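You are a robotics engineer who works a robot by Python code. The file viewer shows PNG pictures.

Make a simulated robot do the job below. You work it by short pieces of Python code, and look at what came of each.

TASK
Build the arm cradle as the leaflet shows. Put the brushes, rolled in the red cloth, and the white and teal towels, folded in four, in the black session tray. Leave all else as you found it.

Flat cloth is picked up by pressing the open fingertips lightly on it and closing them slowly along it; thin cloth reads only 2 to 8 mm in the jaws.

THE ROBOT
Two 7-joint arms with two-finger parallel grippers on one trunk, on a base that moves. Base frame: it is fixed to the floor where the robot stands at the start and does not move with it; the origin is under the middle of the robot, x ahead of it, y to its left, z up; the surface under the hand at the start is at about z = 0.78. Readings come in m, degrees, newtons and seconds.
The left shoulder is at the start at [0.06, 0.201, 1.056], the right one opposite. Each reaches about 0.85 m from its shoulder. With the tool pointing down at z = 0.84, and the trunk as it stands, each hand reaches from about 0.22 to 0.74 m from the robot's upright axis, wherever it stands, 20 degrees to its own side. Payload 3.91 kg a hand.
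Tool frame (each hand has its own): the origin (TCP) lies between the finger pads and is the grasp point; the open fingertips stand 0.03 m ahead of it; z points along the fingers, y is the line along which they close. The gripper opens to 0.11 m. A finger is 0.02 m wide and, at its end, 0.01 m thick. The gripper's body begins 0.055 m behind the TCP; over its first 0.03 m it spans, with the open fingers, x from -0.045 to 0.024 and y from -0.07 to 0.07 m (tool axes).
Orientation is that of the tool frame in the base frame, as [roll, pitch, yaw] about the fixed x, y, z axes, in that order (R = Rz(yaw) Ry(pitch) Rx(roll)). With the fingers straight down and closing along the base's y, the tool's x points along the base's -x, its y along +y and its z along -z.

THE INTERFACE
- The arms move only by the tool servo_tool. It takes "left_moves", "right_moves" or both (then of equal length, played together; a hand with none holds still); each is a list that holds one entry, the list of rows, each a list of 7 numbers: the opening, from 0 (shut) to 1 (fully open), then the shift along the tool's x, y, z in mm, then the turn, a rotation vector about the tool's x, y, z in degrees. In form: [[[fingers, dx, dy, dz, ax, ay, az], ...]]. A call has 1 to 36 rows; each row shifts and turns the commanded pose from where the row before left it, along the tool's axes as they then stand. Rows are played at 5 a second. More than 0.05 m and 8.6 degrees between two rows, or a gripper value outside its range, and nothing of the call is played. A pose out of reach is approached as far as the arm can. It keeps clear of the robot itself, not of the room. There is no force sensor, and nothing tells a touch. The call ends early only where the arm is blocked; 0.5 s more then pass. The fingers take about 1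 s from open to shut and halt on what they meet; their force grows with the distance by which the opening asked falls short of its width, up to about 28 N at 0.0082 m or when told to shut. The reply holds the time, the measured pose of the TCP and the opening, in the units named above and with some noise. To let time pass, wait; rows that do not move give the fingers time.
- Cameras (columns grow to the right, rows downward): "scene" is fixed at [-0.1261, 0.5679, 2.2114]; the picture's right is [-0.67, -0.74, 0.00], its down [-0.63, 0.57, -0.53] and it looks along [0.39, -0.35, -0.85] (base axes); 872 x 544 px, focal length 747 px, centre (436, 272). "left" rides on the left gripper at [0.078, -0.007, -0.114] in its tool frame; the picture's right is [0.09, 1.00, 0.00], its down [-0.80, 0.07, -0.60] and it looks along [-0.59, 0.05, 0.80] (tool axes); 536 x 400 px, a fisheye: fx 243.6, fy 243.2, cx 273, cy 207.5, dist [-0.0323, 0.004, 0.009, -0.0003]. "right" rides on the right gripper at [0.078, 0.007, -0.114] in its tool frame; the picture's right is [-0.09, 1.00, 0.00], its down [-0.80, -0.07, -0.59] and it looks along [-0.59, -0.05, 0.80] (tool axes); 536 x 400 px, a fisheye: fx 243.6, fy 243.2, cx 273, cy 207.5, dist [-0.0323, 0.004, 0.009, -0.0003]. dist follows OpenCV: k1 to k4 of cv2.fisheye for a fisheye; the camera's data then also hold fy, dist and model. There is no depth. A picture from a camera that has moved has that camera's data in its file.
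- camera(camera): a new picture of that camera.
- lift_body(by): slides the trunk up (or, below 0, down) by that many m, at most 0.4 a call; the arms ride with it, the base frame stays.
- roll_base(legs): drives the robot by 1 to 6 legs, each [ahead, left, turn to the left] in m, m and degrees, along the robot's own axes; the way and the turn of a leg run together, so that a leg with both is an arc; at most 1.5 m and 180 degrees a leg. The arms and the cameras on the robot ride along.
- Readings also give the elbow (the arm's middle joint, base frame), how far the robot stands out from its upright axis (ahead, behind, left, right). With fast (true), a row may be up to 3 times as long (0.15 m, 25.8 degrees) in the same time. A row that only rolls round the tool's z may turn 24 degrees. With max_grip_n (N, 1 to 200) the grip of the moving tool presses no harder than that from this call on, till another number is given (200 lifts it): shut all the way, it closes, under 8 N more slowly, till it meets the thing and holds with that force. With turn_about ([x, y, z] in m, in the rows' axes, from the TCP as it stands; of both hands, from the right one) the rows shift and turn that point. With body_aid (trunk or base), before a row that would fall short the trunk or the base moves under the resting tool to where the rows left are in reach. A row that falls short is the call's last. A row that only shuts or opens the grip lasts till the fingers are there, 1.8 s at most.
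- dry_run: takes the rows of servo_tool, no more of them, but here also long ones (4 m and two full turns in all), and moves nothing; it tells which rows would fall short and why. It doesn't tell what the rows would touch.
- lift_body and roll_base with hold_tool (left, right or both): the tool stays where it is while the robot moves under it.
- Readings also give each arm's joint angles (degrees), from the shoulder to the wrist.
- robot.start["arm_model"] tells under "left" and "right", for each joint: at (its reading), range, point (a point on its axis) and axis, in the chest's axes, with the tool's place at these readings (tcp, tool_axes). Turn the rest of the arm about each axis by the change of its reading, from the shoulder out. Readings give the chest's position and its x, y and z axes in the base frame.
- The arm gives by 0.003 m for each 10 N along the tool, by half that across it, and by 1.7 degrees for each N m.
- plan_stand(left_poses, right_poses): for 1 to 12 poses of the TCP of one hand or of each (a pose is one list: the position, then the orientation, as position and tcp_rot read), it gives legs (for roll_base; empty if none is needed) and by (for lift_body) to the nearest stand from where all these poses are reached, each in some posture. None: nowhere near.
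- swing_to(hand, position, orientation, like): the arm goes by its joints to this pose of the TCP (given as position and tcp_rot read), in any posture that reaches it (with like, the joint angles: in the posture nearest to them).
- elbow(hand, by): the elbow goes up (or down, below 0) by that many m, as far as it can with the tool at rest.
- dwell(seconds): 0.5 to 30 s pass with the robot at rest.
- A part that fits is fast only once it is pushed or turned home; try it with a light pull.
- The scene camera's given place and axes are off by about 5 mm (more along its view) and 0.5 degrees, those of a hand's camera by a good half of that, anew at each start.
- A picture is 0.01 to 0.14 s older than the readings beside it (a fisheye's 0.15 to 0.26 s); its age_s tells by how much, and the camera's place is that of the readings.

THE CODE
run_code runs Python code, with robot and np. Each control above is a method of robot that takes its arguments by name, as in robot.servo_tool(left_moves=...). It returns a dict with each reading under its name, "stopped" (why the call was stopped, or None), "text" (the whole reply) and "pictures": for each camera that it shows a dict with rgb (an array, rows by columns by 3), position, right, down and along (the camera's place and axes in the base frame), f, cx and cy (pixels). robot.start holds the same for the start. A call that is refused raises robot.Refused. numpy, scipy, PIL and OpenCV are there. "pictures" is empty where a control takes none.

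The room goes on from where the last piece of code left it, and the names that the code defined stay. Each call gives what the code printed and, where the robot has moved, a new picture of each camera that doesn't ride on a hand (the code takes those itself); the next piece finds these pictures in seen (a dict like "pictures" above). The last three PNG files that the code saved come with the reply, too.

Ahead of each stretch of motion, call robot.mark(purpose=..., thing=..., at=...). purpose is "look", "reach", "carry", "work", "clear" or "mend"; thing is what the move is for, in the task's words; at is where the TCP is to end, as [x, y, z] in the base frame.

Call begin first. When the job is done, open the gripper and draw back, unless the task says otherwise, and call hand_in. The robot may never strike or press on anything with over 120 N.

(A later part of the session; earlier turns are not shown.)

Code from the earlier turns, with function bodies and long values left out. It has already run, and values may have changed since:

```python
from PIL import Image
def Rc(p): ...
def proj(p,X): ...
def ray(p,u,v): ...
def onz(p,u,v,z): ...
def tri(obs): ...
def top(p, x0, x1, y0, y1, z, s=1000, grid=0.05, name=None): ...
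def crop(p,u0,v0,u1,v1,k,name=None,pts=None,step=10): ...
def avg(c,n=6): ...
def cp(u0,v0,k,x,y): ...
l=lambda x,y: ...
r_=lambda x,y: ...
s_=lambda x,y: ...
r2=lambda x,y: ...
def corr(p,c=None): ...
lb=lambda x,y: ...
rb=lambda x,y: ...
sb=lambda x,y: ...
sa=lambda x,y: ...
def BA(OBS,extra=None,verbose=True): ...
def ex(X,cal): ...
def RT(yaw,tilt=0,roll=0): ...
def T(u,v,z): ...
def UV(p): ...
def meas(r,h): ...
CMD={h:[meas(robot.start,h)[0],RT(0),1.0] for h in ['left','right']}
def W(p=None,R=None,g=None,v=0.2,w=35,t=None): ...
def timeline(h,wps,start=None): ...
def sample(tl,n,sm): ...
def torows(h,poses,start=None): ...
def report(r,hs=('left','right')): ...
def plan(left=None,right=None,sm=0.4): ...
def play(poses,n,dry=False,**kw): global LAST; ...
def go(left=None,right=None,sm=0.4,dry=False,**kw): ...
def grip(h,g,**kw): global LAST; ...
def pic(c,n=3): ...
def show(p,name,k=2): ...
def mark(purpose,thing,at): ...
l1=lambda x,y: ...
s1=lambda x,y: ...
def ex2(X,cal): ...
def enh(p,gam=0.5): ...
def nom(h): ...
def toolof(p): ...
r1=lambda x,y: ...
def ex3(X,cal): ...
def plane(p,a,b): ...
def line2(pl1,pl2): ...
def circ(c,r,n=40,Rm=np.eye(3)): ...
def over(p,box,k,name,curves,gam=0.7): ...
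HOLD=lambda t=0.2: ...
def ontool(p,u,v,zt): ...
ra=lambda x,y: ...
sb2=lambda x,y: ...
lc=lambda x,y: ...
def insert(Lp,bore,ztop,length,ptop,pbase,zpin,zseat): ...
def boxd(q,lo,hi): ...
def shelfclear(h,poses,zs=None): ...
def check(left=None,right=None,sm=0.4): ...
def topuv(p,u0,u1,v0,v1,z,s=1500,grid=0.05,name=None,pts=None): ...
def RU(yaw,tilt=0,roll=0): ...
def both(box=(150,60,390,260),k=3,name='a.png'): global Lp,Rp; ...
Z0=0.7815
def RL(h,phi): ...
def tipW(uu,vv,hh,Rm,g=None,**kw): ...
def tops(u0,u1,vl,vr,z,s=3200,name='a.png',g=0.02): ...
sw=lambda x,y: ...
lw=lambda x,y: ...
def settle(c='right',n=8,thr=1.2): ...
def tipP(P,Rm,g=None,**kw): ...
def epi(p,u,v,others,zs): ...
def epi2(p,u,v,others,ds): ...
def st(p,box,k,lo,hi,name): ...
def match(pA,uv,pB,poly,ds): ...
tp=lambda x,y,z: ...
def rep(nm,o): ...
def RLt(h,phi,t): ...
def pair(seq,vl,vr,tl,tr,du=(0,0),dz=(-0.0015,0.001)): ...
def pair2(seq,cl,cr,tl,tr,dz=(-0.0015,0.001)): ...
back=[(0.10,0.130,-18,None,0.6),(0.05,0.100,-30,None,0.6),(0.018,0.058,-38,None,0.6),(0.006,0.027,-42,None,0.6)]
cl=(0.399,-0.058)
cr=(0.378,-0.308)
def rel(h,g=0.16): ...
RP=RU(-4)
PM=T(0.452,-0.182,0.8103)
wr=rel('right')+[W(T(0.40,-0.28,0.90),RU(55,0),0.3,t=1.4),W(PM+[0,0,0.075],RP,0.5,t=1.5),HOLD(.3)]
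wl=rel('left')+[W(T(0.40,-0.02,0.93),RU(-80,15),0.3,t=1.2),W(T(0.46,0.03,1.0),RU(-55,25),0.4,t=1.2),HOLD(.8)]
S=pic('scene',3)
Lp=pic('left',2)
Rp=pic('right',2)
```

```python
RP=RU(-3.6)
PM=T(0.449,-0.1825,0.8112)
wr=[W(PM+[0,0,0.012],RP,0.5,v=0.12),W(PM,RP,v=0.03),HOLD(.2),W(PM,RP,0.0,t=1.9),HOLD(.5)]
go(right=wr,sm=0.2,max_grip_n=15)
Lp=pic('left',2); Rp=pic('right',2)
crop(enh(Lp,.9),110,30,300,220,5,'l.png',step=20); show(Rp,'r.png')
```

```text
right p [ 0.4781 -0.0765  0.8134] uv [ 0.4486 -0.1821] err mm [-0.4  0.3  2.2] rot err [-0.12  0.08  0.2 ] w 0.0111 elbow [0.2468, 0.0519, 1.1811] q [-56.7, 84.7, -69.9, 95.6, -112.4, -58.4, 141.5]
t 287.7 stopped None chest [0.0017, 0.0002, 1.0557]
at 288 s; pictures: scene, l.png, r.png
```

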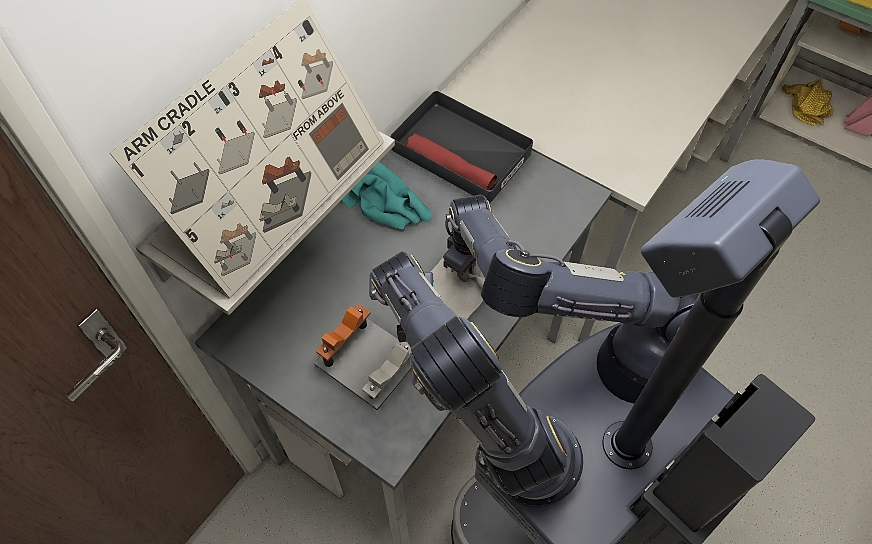

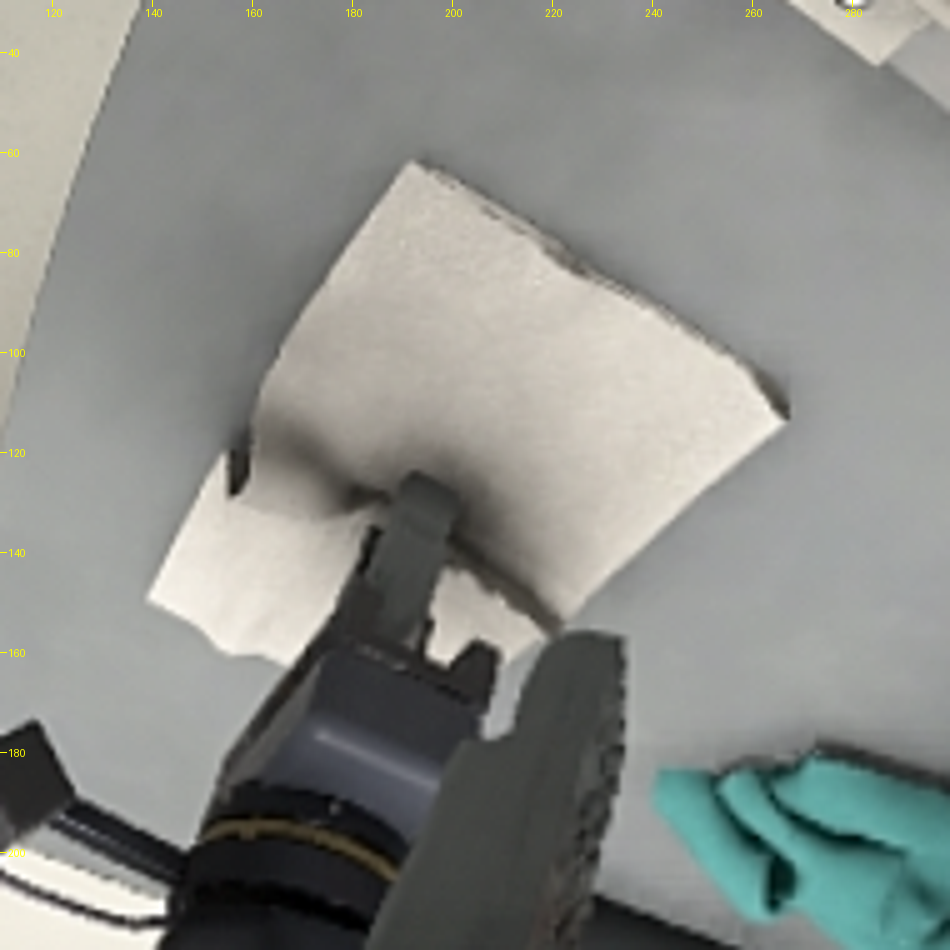

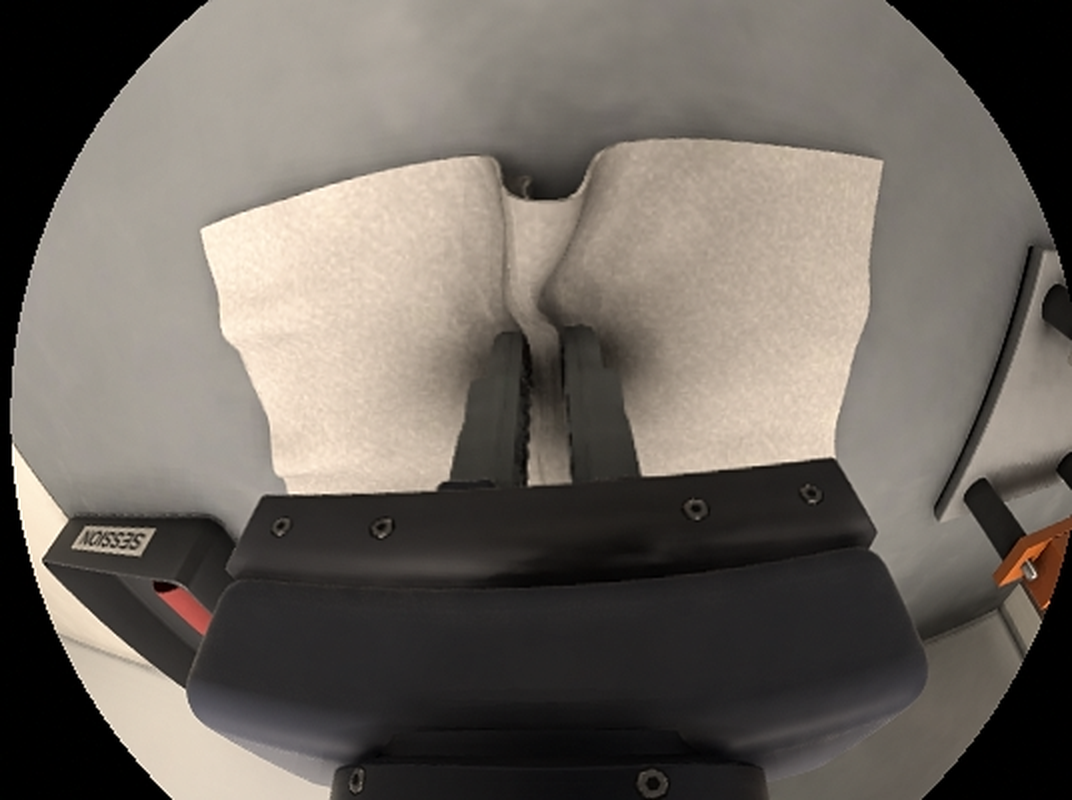

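```python
wr=[W(PM+[0,0,0.015],RP,v=0.03),W(PM+[0,0,0.175],RP,v=0.12),HOLD(.3)]
mark('carry','white towel, folded in four',PM+[0,0,0.175])
go(right=wr)
settle()
Lp=pic('left',2); Rp=pic('right',2);S=pic('scene',2)
show(Lp,'l.png'); show(Rp,'r.png')
```

```text
right p [ 0.4789 -0.0773  0.9862] uv [ 0.4492 -0.183 ] err mm [ 0.4 -0.5  0. ] rot err [-0.33  0.15  0.  ] w 0.0111 elbow [0.1962, 0.0325, 1.2591] q [-65.2, 70.7, -85.1, 90.9, -128.3, -77.4, 149.4]
t 290.4 stopped None chest [0.002, 0.0, 1.0556]
settle 1 0
at 291 s; pictures: scene, l.png, r.png
```

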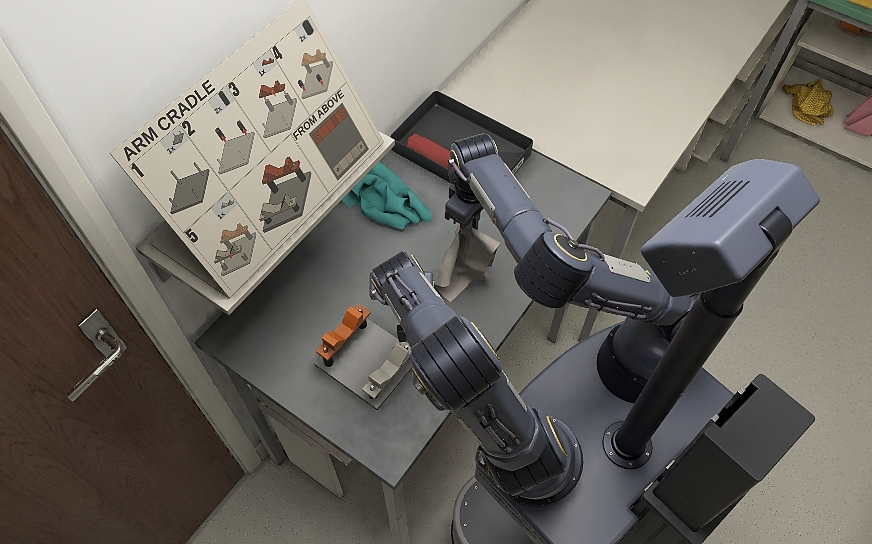

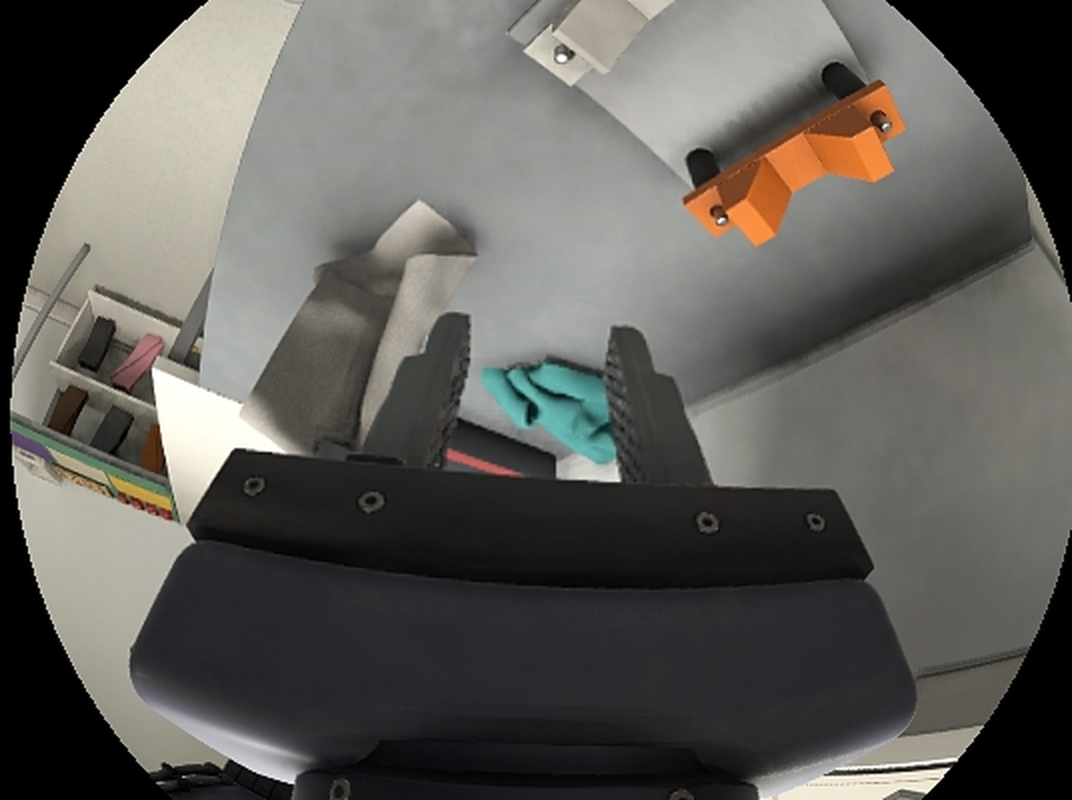

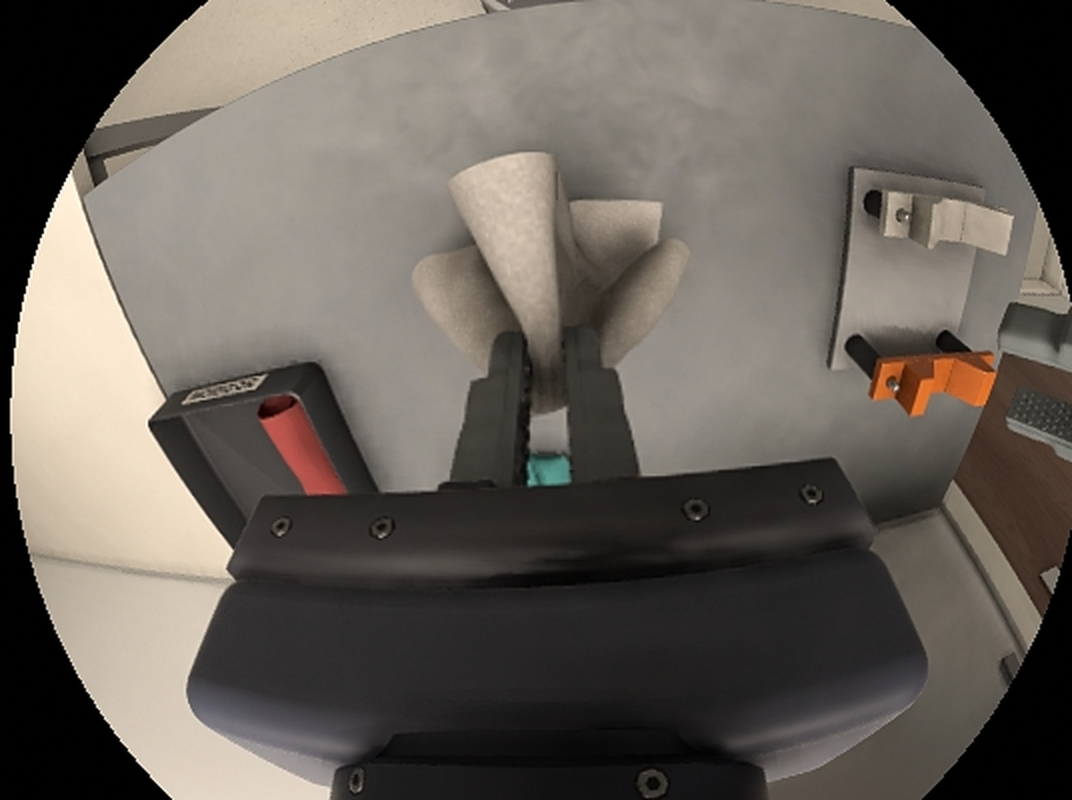

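```python
print(CMD)
Lp=pic('left',4); Rp=pic('right',4);S=pic('scene',4)
crop(enh(S,.8),410,190,520,320,8,'s.png',step=10)
crop(enh(Lp,.8),100,80,260,240,6,'l.png',step=10)
crop(enh(Rp,.9),190,60,360,240,5,'r.png',step=10)
```

```text
{'left': [array([0.4415, 0.1327, 1.    ]), array([[-0.6735,  0.6691,  0.3141],
       [ 0.6064,  0.7431, -0.2828],
       [-0.4226,  0.    , -0.9063]]), 0.4], 'right': [array([ 0.4785, -0.0768,  0.9862]), array([[-0.9866, -0.1633,  0.    ],
       [-0.1633,  0.9866,  0.    ],
       [-0.    ,  0.    , -1.    ]]), 0.0]}
at 291 s; pictures: s.png, l.png, r.png
```

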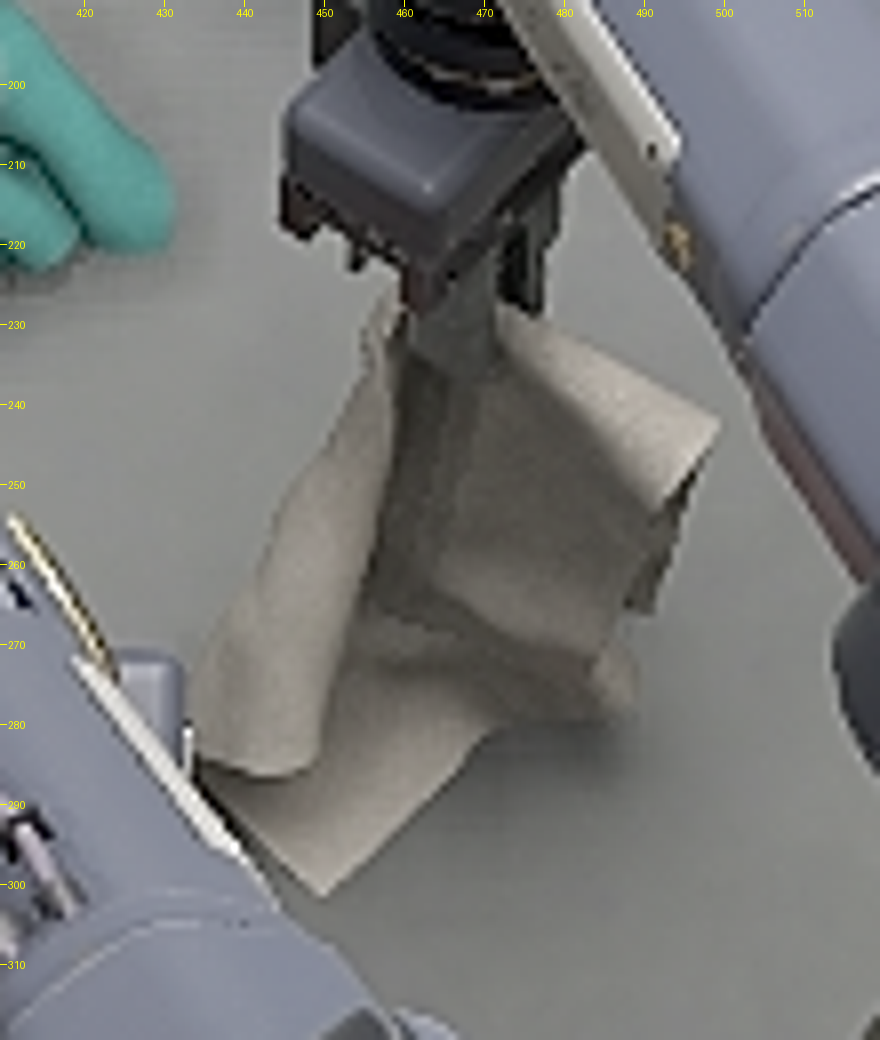

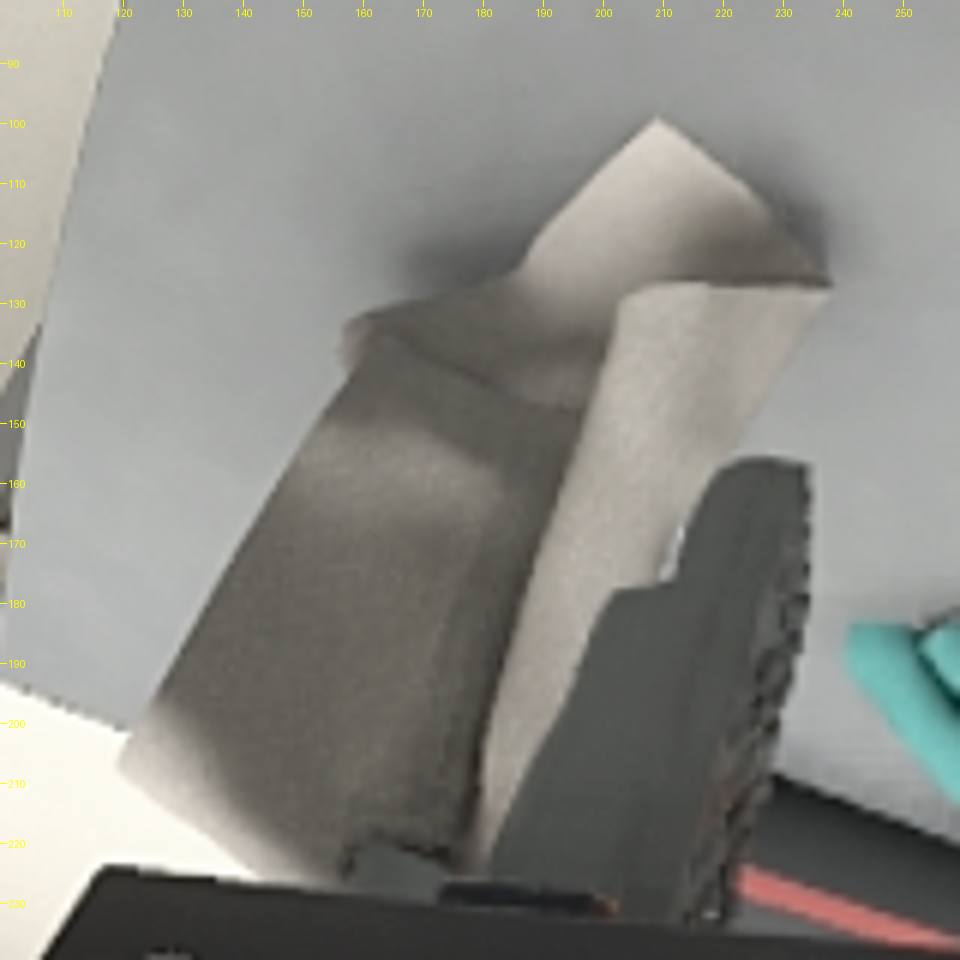

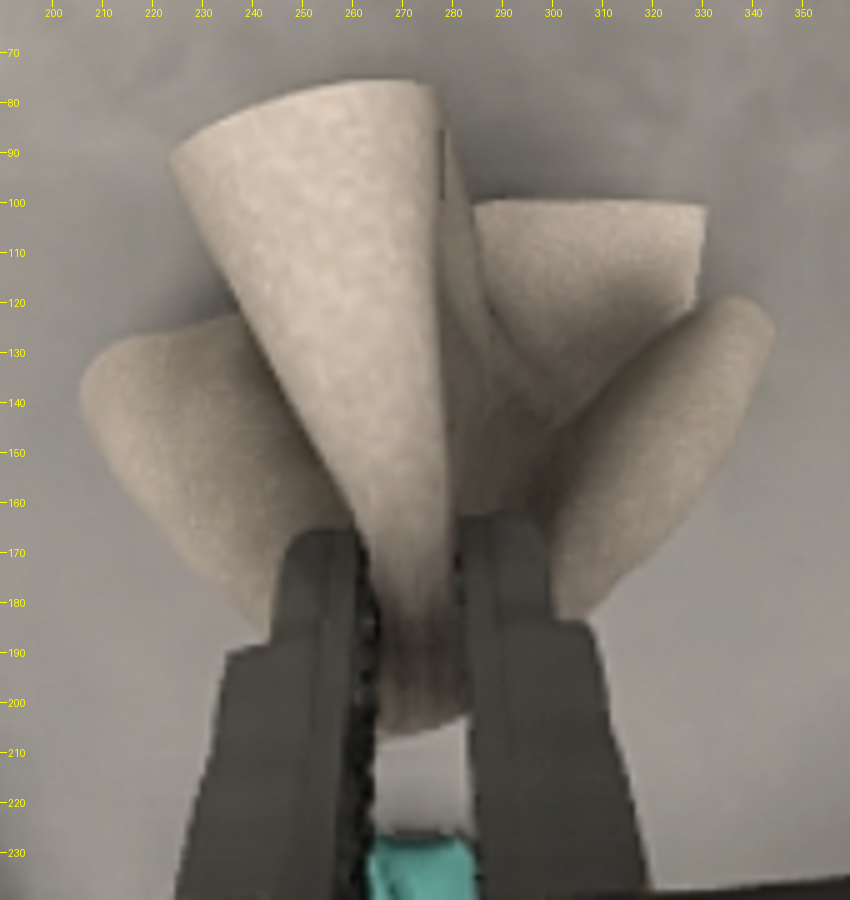

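```python
wr=[W(T(0.445,-0.24,1.235),RU(0,12),0.0,t=2.0),HOLD(.3)]
wl=[HOLD(.3),tipP(T(0.45,-0.01,1.0),RU(-90,68),0.38,t=1.7),HOLD(.3)]
check(left=wl,right=wr)
```

```text
left shelf clearance min 0.093 at row 11; wrist reach max 0.349
right shelf clearance min 0.108 at row 0; wrist reach max 0.545
every row is in reach
at 291 s; pictures: scene
```

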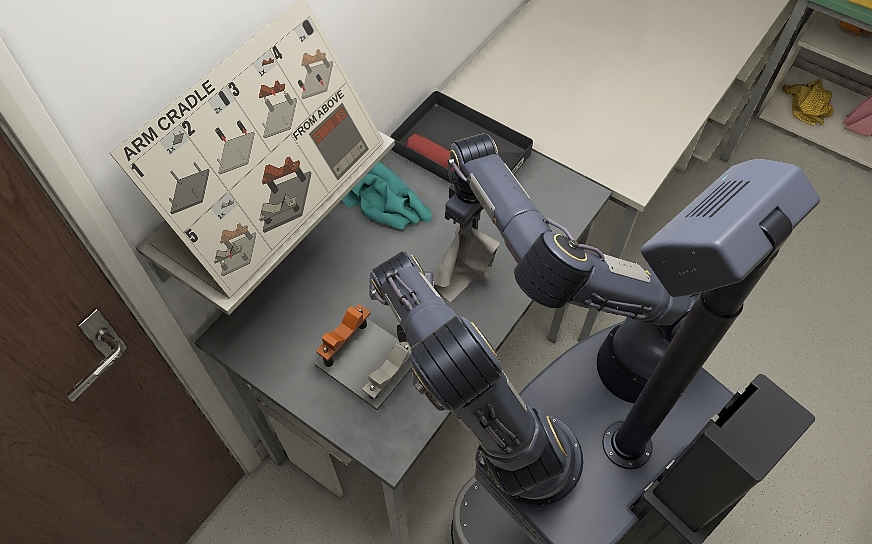

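```python
mark('mend','white towel',T(0.445,-0.24,1.235))
go(left=wl,right=wr,max_grip_n=200)
settle()
Lp=pic('left',3); Rp=pic('right',3);S=pic('scene',3)
crop(enh(S,.8),420,100,560,290,6,'s.png',step=10)
show(Lp,'l.png'); show(Rp,'r.png')
```

```text
left p [0.4342 0.1172 1.0135] uv [0.4494 0.0165] err mm [-0.3 -1.4  2.3] rot err [-0.11  0.05  0.31] w 0.0421 elbow [0.1837, 0.376, 1.3163] q [29.9, 25.6, 19.2, 116.0, 55.6, 51.8, -132.8]
right p [ 0.4877 -0.1344  1.2348] uv [ 0.445  -0.2407] err mm [ 0.1 -0.7 -0.2] rot err [ 0.05  0.22 -0.08] w 0.0098 elbow [0.1663, -0.0468, 1.3354] q [-66.4, 50.8, -101.8, 66.3, -138.5, -98.1, 149.7]
t 295.2 stopped None chest [0.0019, 0.0001, 1.0556]
settle 0 32
at 296 s; pictures: scene, s.png, l.png, r.png
```

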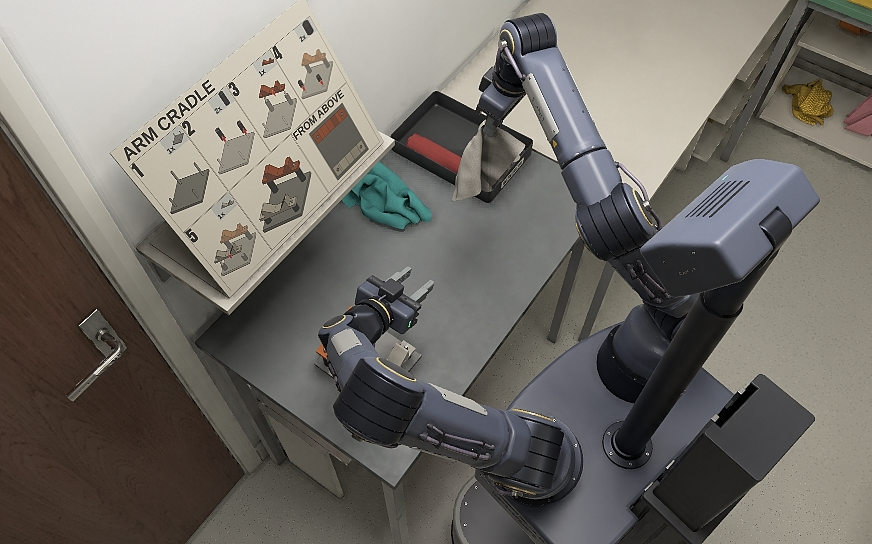

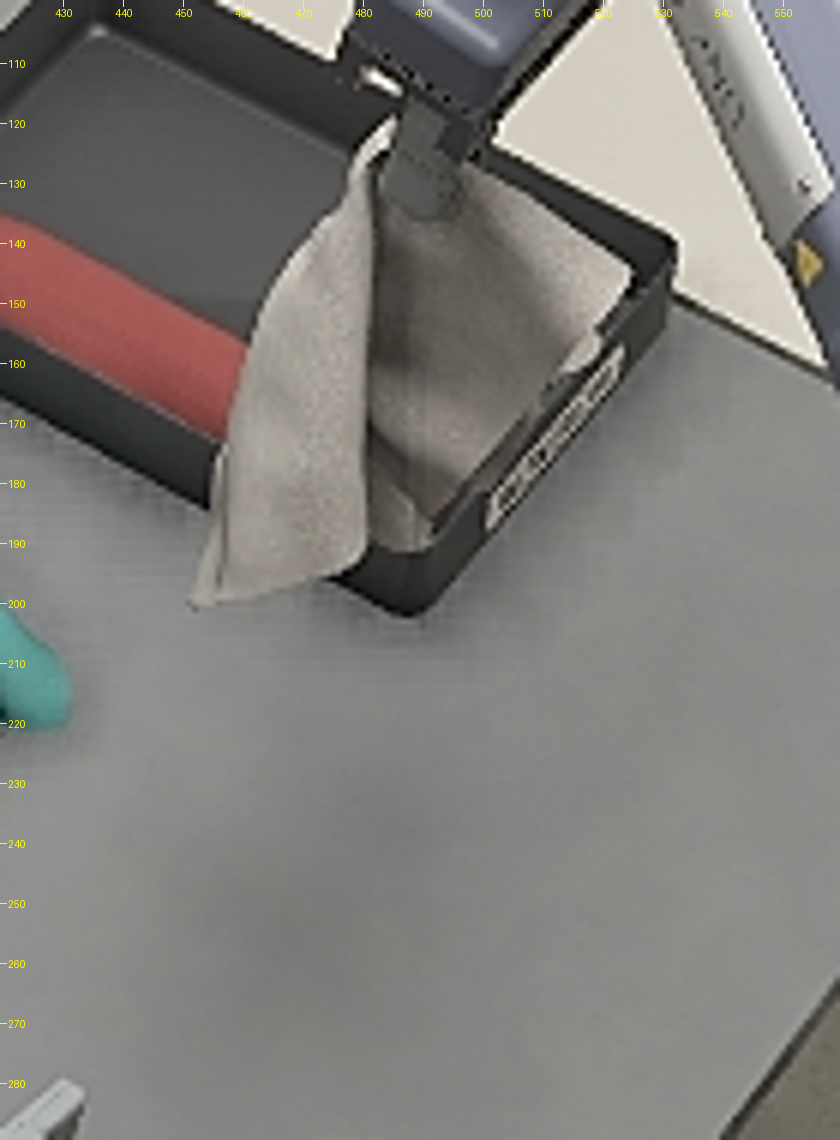

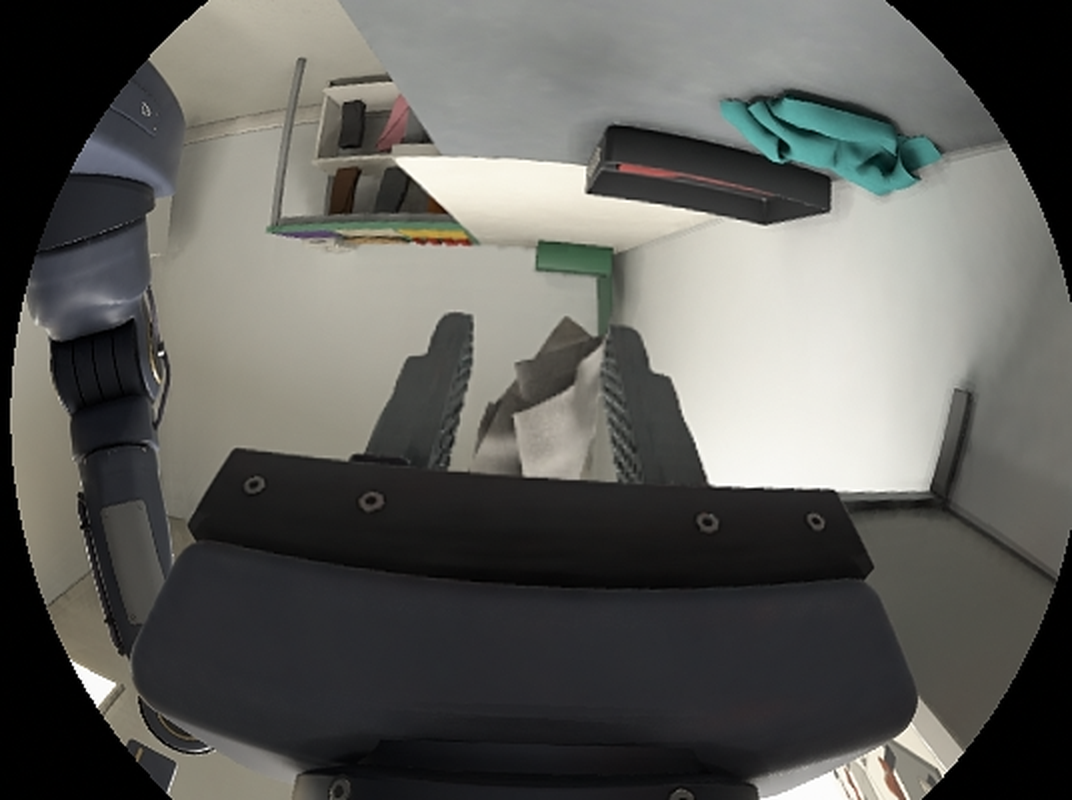

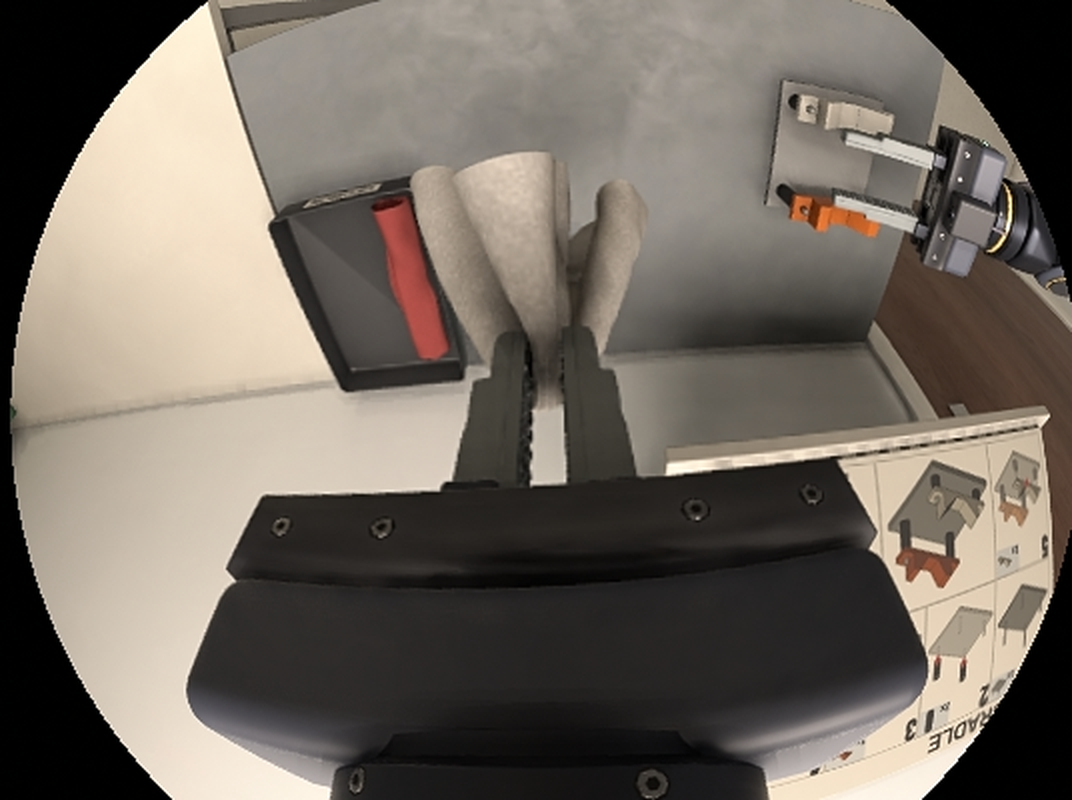

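```python
S10=corr(S);L10=corr(Lp);R10=corr(Rp)
crop(enh(Lp,.8),225,145,325,245,9,'l.png',step=10)
crop(enh(Rp,.9),195,65,335,205,6,'r.png',step=10)
crop(enh(S,.8),445,150,505,210,14,'s.png',step=5)
Bt=CMD['right'][0]+CMD['right'][1][:,2]*0.03
d=ray(S10,451.5,200)
for z in np.arange(0.94,1.09,0.015):
    q=S10['position']+d*(z-S10['position'][2])/d[2]; print(np.round(UV(q),3),np.round(proj(L10,q),1),np.round(proj(R10,q),1),round(np.linalg.norm(q-Bt),3))
```

```text
[ 0.528 -0.237  0.94 ] [318.2 122.7] [275.4 112.2] 0.276
[ 0.521 -0.227  0.955] [314.9 130.9] [281.1 112.2] 0.261
[ 0.515 -0.218  0.97 ] [311.4 139.7] [287.3 112.2] 0.245
[ 0.509 -0.208  0.985] [307.7 149. ] [294.  112.3] 0.23
[ 0.503 -0.198  1.   ] [303.7 158.9] [301.2 112.4] 0.216
[ 0.497 -0.189  1.015] [299.5 169.4] [309.  112.6] 0.203
[ 0.49  -0.179  1.03 ] [295.  180.5] [317.6 112.9] 0.19
[ 0.484 -0.169  1.045] [290.2 192.1] [326.9 113.4] 0.179
[ 0.478 -0.16   1.06 ] [285.2 204.3] [337.  113.9] 0.168
[ 0.472 -0.15   1.075] [280.  216.9] [348.  114.7] 0.16
[ 0.466 -0.141  1.09 ] [274.6 230. ] [360.  115.7] 0.153
at 296 s; pictures: l.png, r.png, s.png
```

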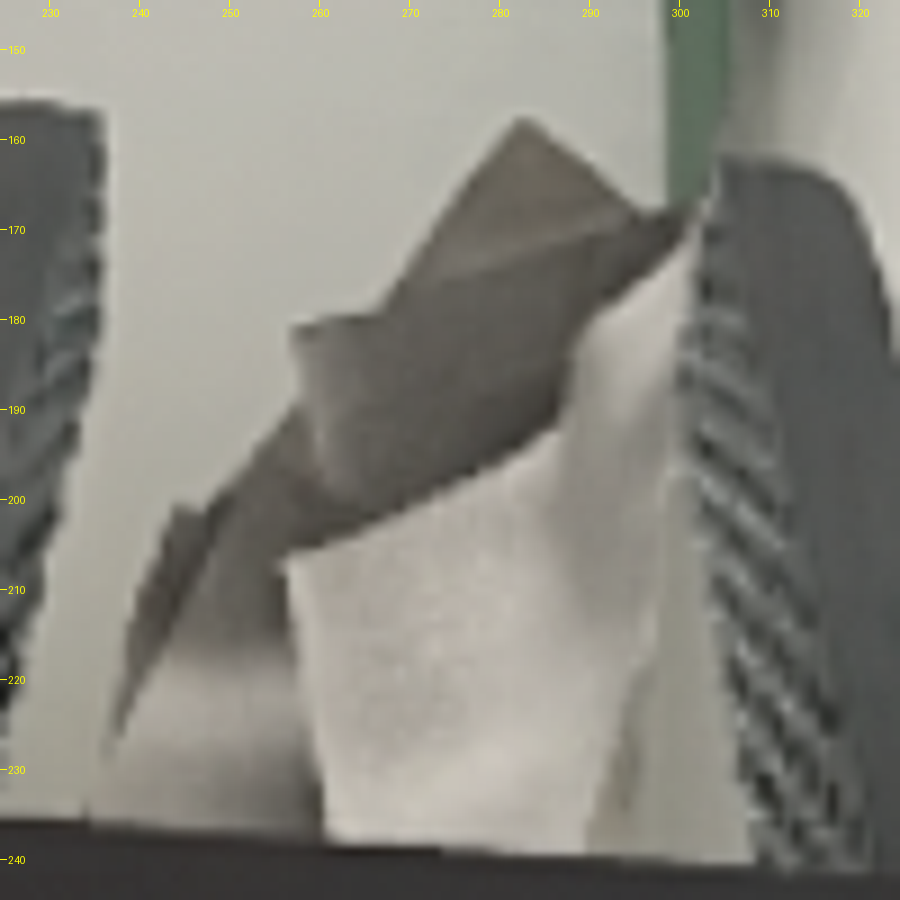

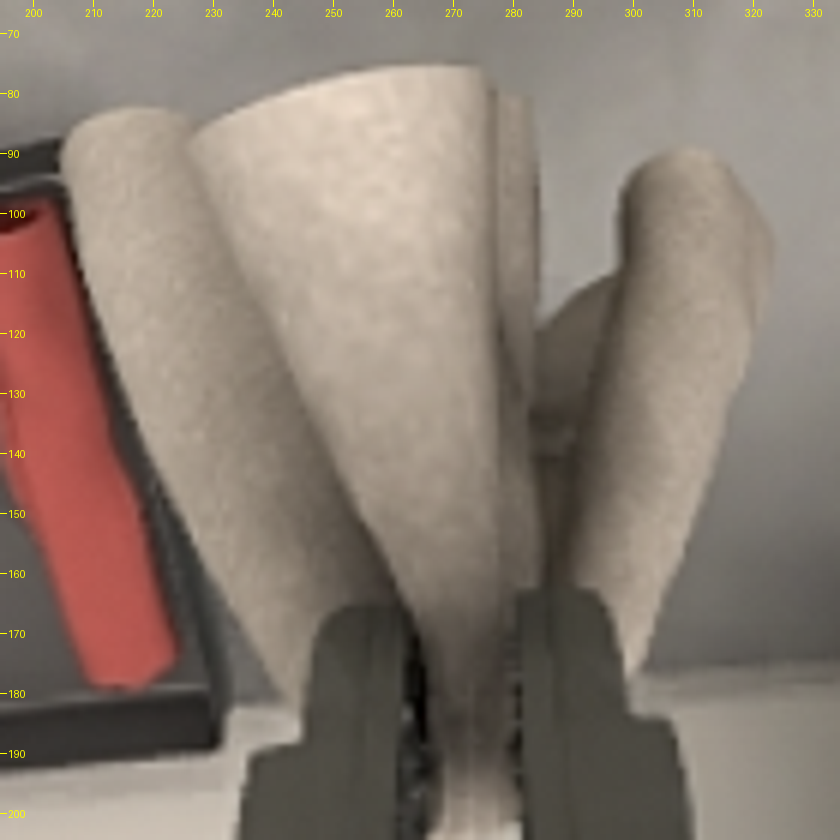

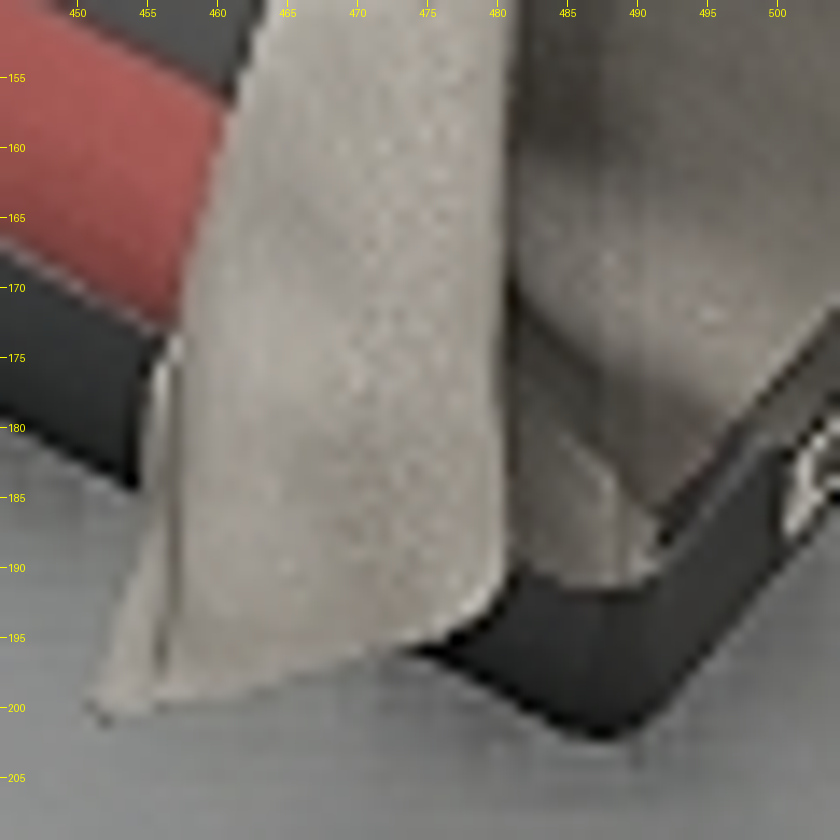

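```python
def epi2(p,u,v,others,ds):
    d=ray(p,u,v)
    for s in ds:
        q=p['position']+d*s
        print(np.round(UV(q),3),[np.round(proj(o,q),1).tolist() for o in others],round(np.linalg.norm(q-Bt),3))
print(UV(Bt))
for uv in [(282.5,157.5),(257,181),(244,201),(256,207),(287,192),(295,168)]:
    print(uv); epi2(L10,*uv,[S10,R10],np.arange(0.28,0.48,0.025))
```

```text
[ 0.4512 -0.24    1.2057]
(282.5, 157.5)
[ 0.467 -0.128  0.997] [[446.5, 232.4], [347.9, 88.5]] 0.237
[ 0.468 -0.153  0.999] [[452.8, 223.3], [331.6, 90.0]] 0.225
[ 0.47  -0.178  1.   ] [[459.0, 214.2], [314.7, 91.9]] 0.216
[ 0.472 -0.203  1.001] [[465.1, 205.3], [297.5, 94.2]] 0.209
[ 0.474 -0.227  1.002] [[471.1, 196.5], [280.1, 97.0]] 0.205
[ 0.476 -0.252  1.003] [[477.0, 187.9], [262.6, 100.2]] 0.204
[ 0.478 -0.277  1.004] [[482.8, 179.3], [245.3, 103.8]] 0.207
[ 0.48  -0.302  1.005] [[488.6, 170.9], [228.4, 107.7]] 0.212
(257, 181)
[ 0.439 -0.126  1.027] [[457.7, 231.1], [356.5, 77.6]] 0.213
[ 0.439 -0.15   1.03 ] [[465.0, 221.6], [339.2, 77.8]] 0.197
[ 0.439 -0.175  1.034] [[472.3, 212.2], [320.8, 78.5]] 0.184
[ 0.438 -0.2    1.038] [[479.5, 202.9], [301.5, 79.8]] 0.173
[ 0.438 -0.225  1.042] [[486.6, 193.6], [281.4, 81.6]] 0.165
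[ 0.437 -0.249  1.045] [[493.7, 184.5], [260.8, 84.2]] 0.161
[ 0.437 -0.274  1.049] [[500.6, 175.5], [239.9, 87.4]] 0.161
[ 0.436 -0.299  1.053] [[507.6, 166.5], [219.1, 91.3]] 0.164
(244, 201)
[ 0.426 -0.121  1.05 ] [[462.3, 229.1], [367.0, 73.7]] 0.198
[ 0.425 -0.145  1.056] [[470.1, 219.3], [349.6, 73.1]] 0.179
[ 0.423 -0.169  1.062] [[478.0, 209.5], [330.7, 73.0]] 0.163
[ 0.421 -0.193  1.068] [[485.7, 199.8], [310.2, 73.5]] 0.149
[ 0.42  -0.218  1.073] [[493.5, 190.1], [288.2, 74.7]] 0.138
[ 0.418 -0.242  1.079] [[501.1, 180.5], [265.0, 76.8]] 0.131
[ 0.416 -0.266  1.085] [[508.7, 171.0], [241.0, 79.9]] 0.128
[ 0.415 -0.29   1.091] [[516.3, 161.5], [216.7, 83.9]] 0.131
(256, 207)
[ 0.44  -0.12   1.056] [[455.9, 224.1], [368.5, 85.8]] 0.192
[ 0.44  -0.144  1.062] [[463.2, 213.8], [351.5, 86.7]] 0.173
[ 0.44  -0.168  1.069] [[470.5, 203.6], [332.9, 88.2]] 0.155
[ 0.439 -0.192  1.075] [[477.8, 193.5], [312.7, 90.3]] 0.14
[ 0.439 -0.216  1.081] [[485.0, 183.4], [291.2, 93.2]] 0.127
[ 0.438 -0.241  1.088] [[492.1, 173.4], [268.4, 96.9]] 0.119
[ 0.438 -0.265  1.094] [[499.2, 163.4], [244.9, 101.5]] 0.115
[ 0.438 -0.289  1.1  ] [[506.3, 153.5], [220.9, 106.9]] 0.117
(287, 192)
[ 0.475 -0.123  1.036] [[441.8, 220.8], [359.3, 103.9]] 0.207
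[ 0.477 -0.147  1.041] [[447.8, 210.4], [342.9, 107.1]] 0.191
[ 0.48  -0.171  1.046] [[453.8, 200.2], [325.5, 110.8]] 0.177
[ 0.483 -0.196  1.05 ] [[459.7, 190.0], [307.3, 115.0]] 0.165
[ 0.485 -0.22   1.055] [[465.5, 180.0], [288.5, 119.7]] 0.156
[ 0.488 -0.245  1.059] [[471.3, 170.0], [269.3, 124.9]] 0.151
[ 0.491 -0.269  1.064] [[477.0, 160.2], [249.9, 130.6]] 0.15
[ 0.493 -0.294  1.069] [[482.7, 150.4], [230.7, 136.6]] 0.153
(295, 168)
[ 0.482 -0.126  1.008] [[439.7, 226.5], [351.0, 100.4]] 0.23
[ 0.485 -0.15   1.01 ] [[445.4, 216.8], [334.9, 103.1]] 0.218
[ 0.488 -0.175  1.012] [[451.0, 207.2], [318.3, 106.2]] 0.207
[ 0.492 -0.2    1.014] [[456.6, 197.8], [301.2, 109.7]] 0.2
[ 0.495 -0.224  1.017] [[462.1, 188.5], [284.0, 113.7]] 0.195
[ 0.498 -0.249  1.019] [[467.5, 179.3], [266.7, 117.9]] 0.193
[ 0.501 -0.274  1.021] [[472.9, 170.2], [249.5, 122.5]] 0.195
[ 0.505 -0.298  1.023] [[478.1, 161.3], [232.7, 127.3]] 0.199
at 296 s; pictures: none, as the robot has not moved
```

```python
QA=T(0.501,-0.195,1.005)
RA=RLt('left',-22,82)
GA=QA-RA[:,0]*0.008-RA[:,2]*0.006
wl=[W(GA-RA[:,2]*0.065,RA,0.27,v=0.14),HOLD(.3)]
check(left=wl)
go(left=wl)
S=pic('scene',4);Lp=pic('left',4);Rp=pic('right',2)
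crop(corr(enh(S,.8)),410,140,510,240,9,'s.png',pts=[QA])
crop(corr(enh(Lp,.8)),180,60,350,240,5,'l.png',pts=[QA])
```

```text
left shelf clearance min 0.073 at row 7; wrist reach max 0.394
every row is in reach
left p [ 0.5097 -0.0126  1.0228] uv [ 0.4938 -0.1269] err mm [-0.3 -1.2  1.3] rot err [-0.26  0.24  0.13] w 0.0302 elbow [0.2926, 0.3741, 1.2373] q [23.5, 47.5, 34.7, 105.9, 75.3, 36.8, -168.2]
t 299.2 stopped None chest [0.0023, -0.0001, 1.0556]
at 299 s; pictures: scene, s.png, l.png
```

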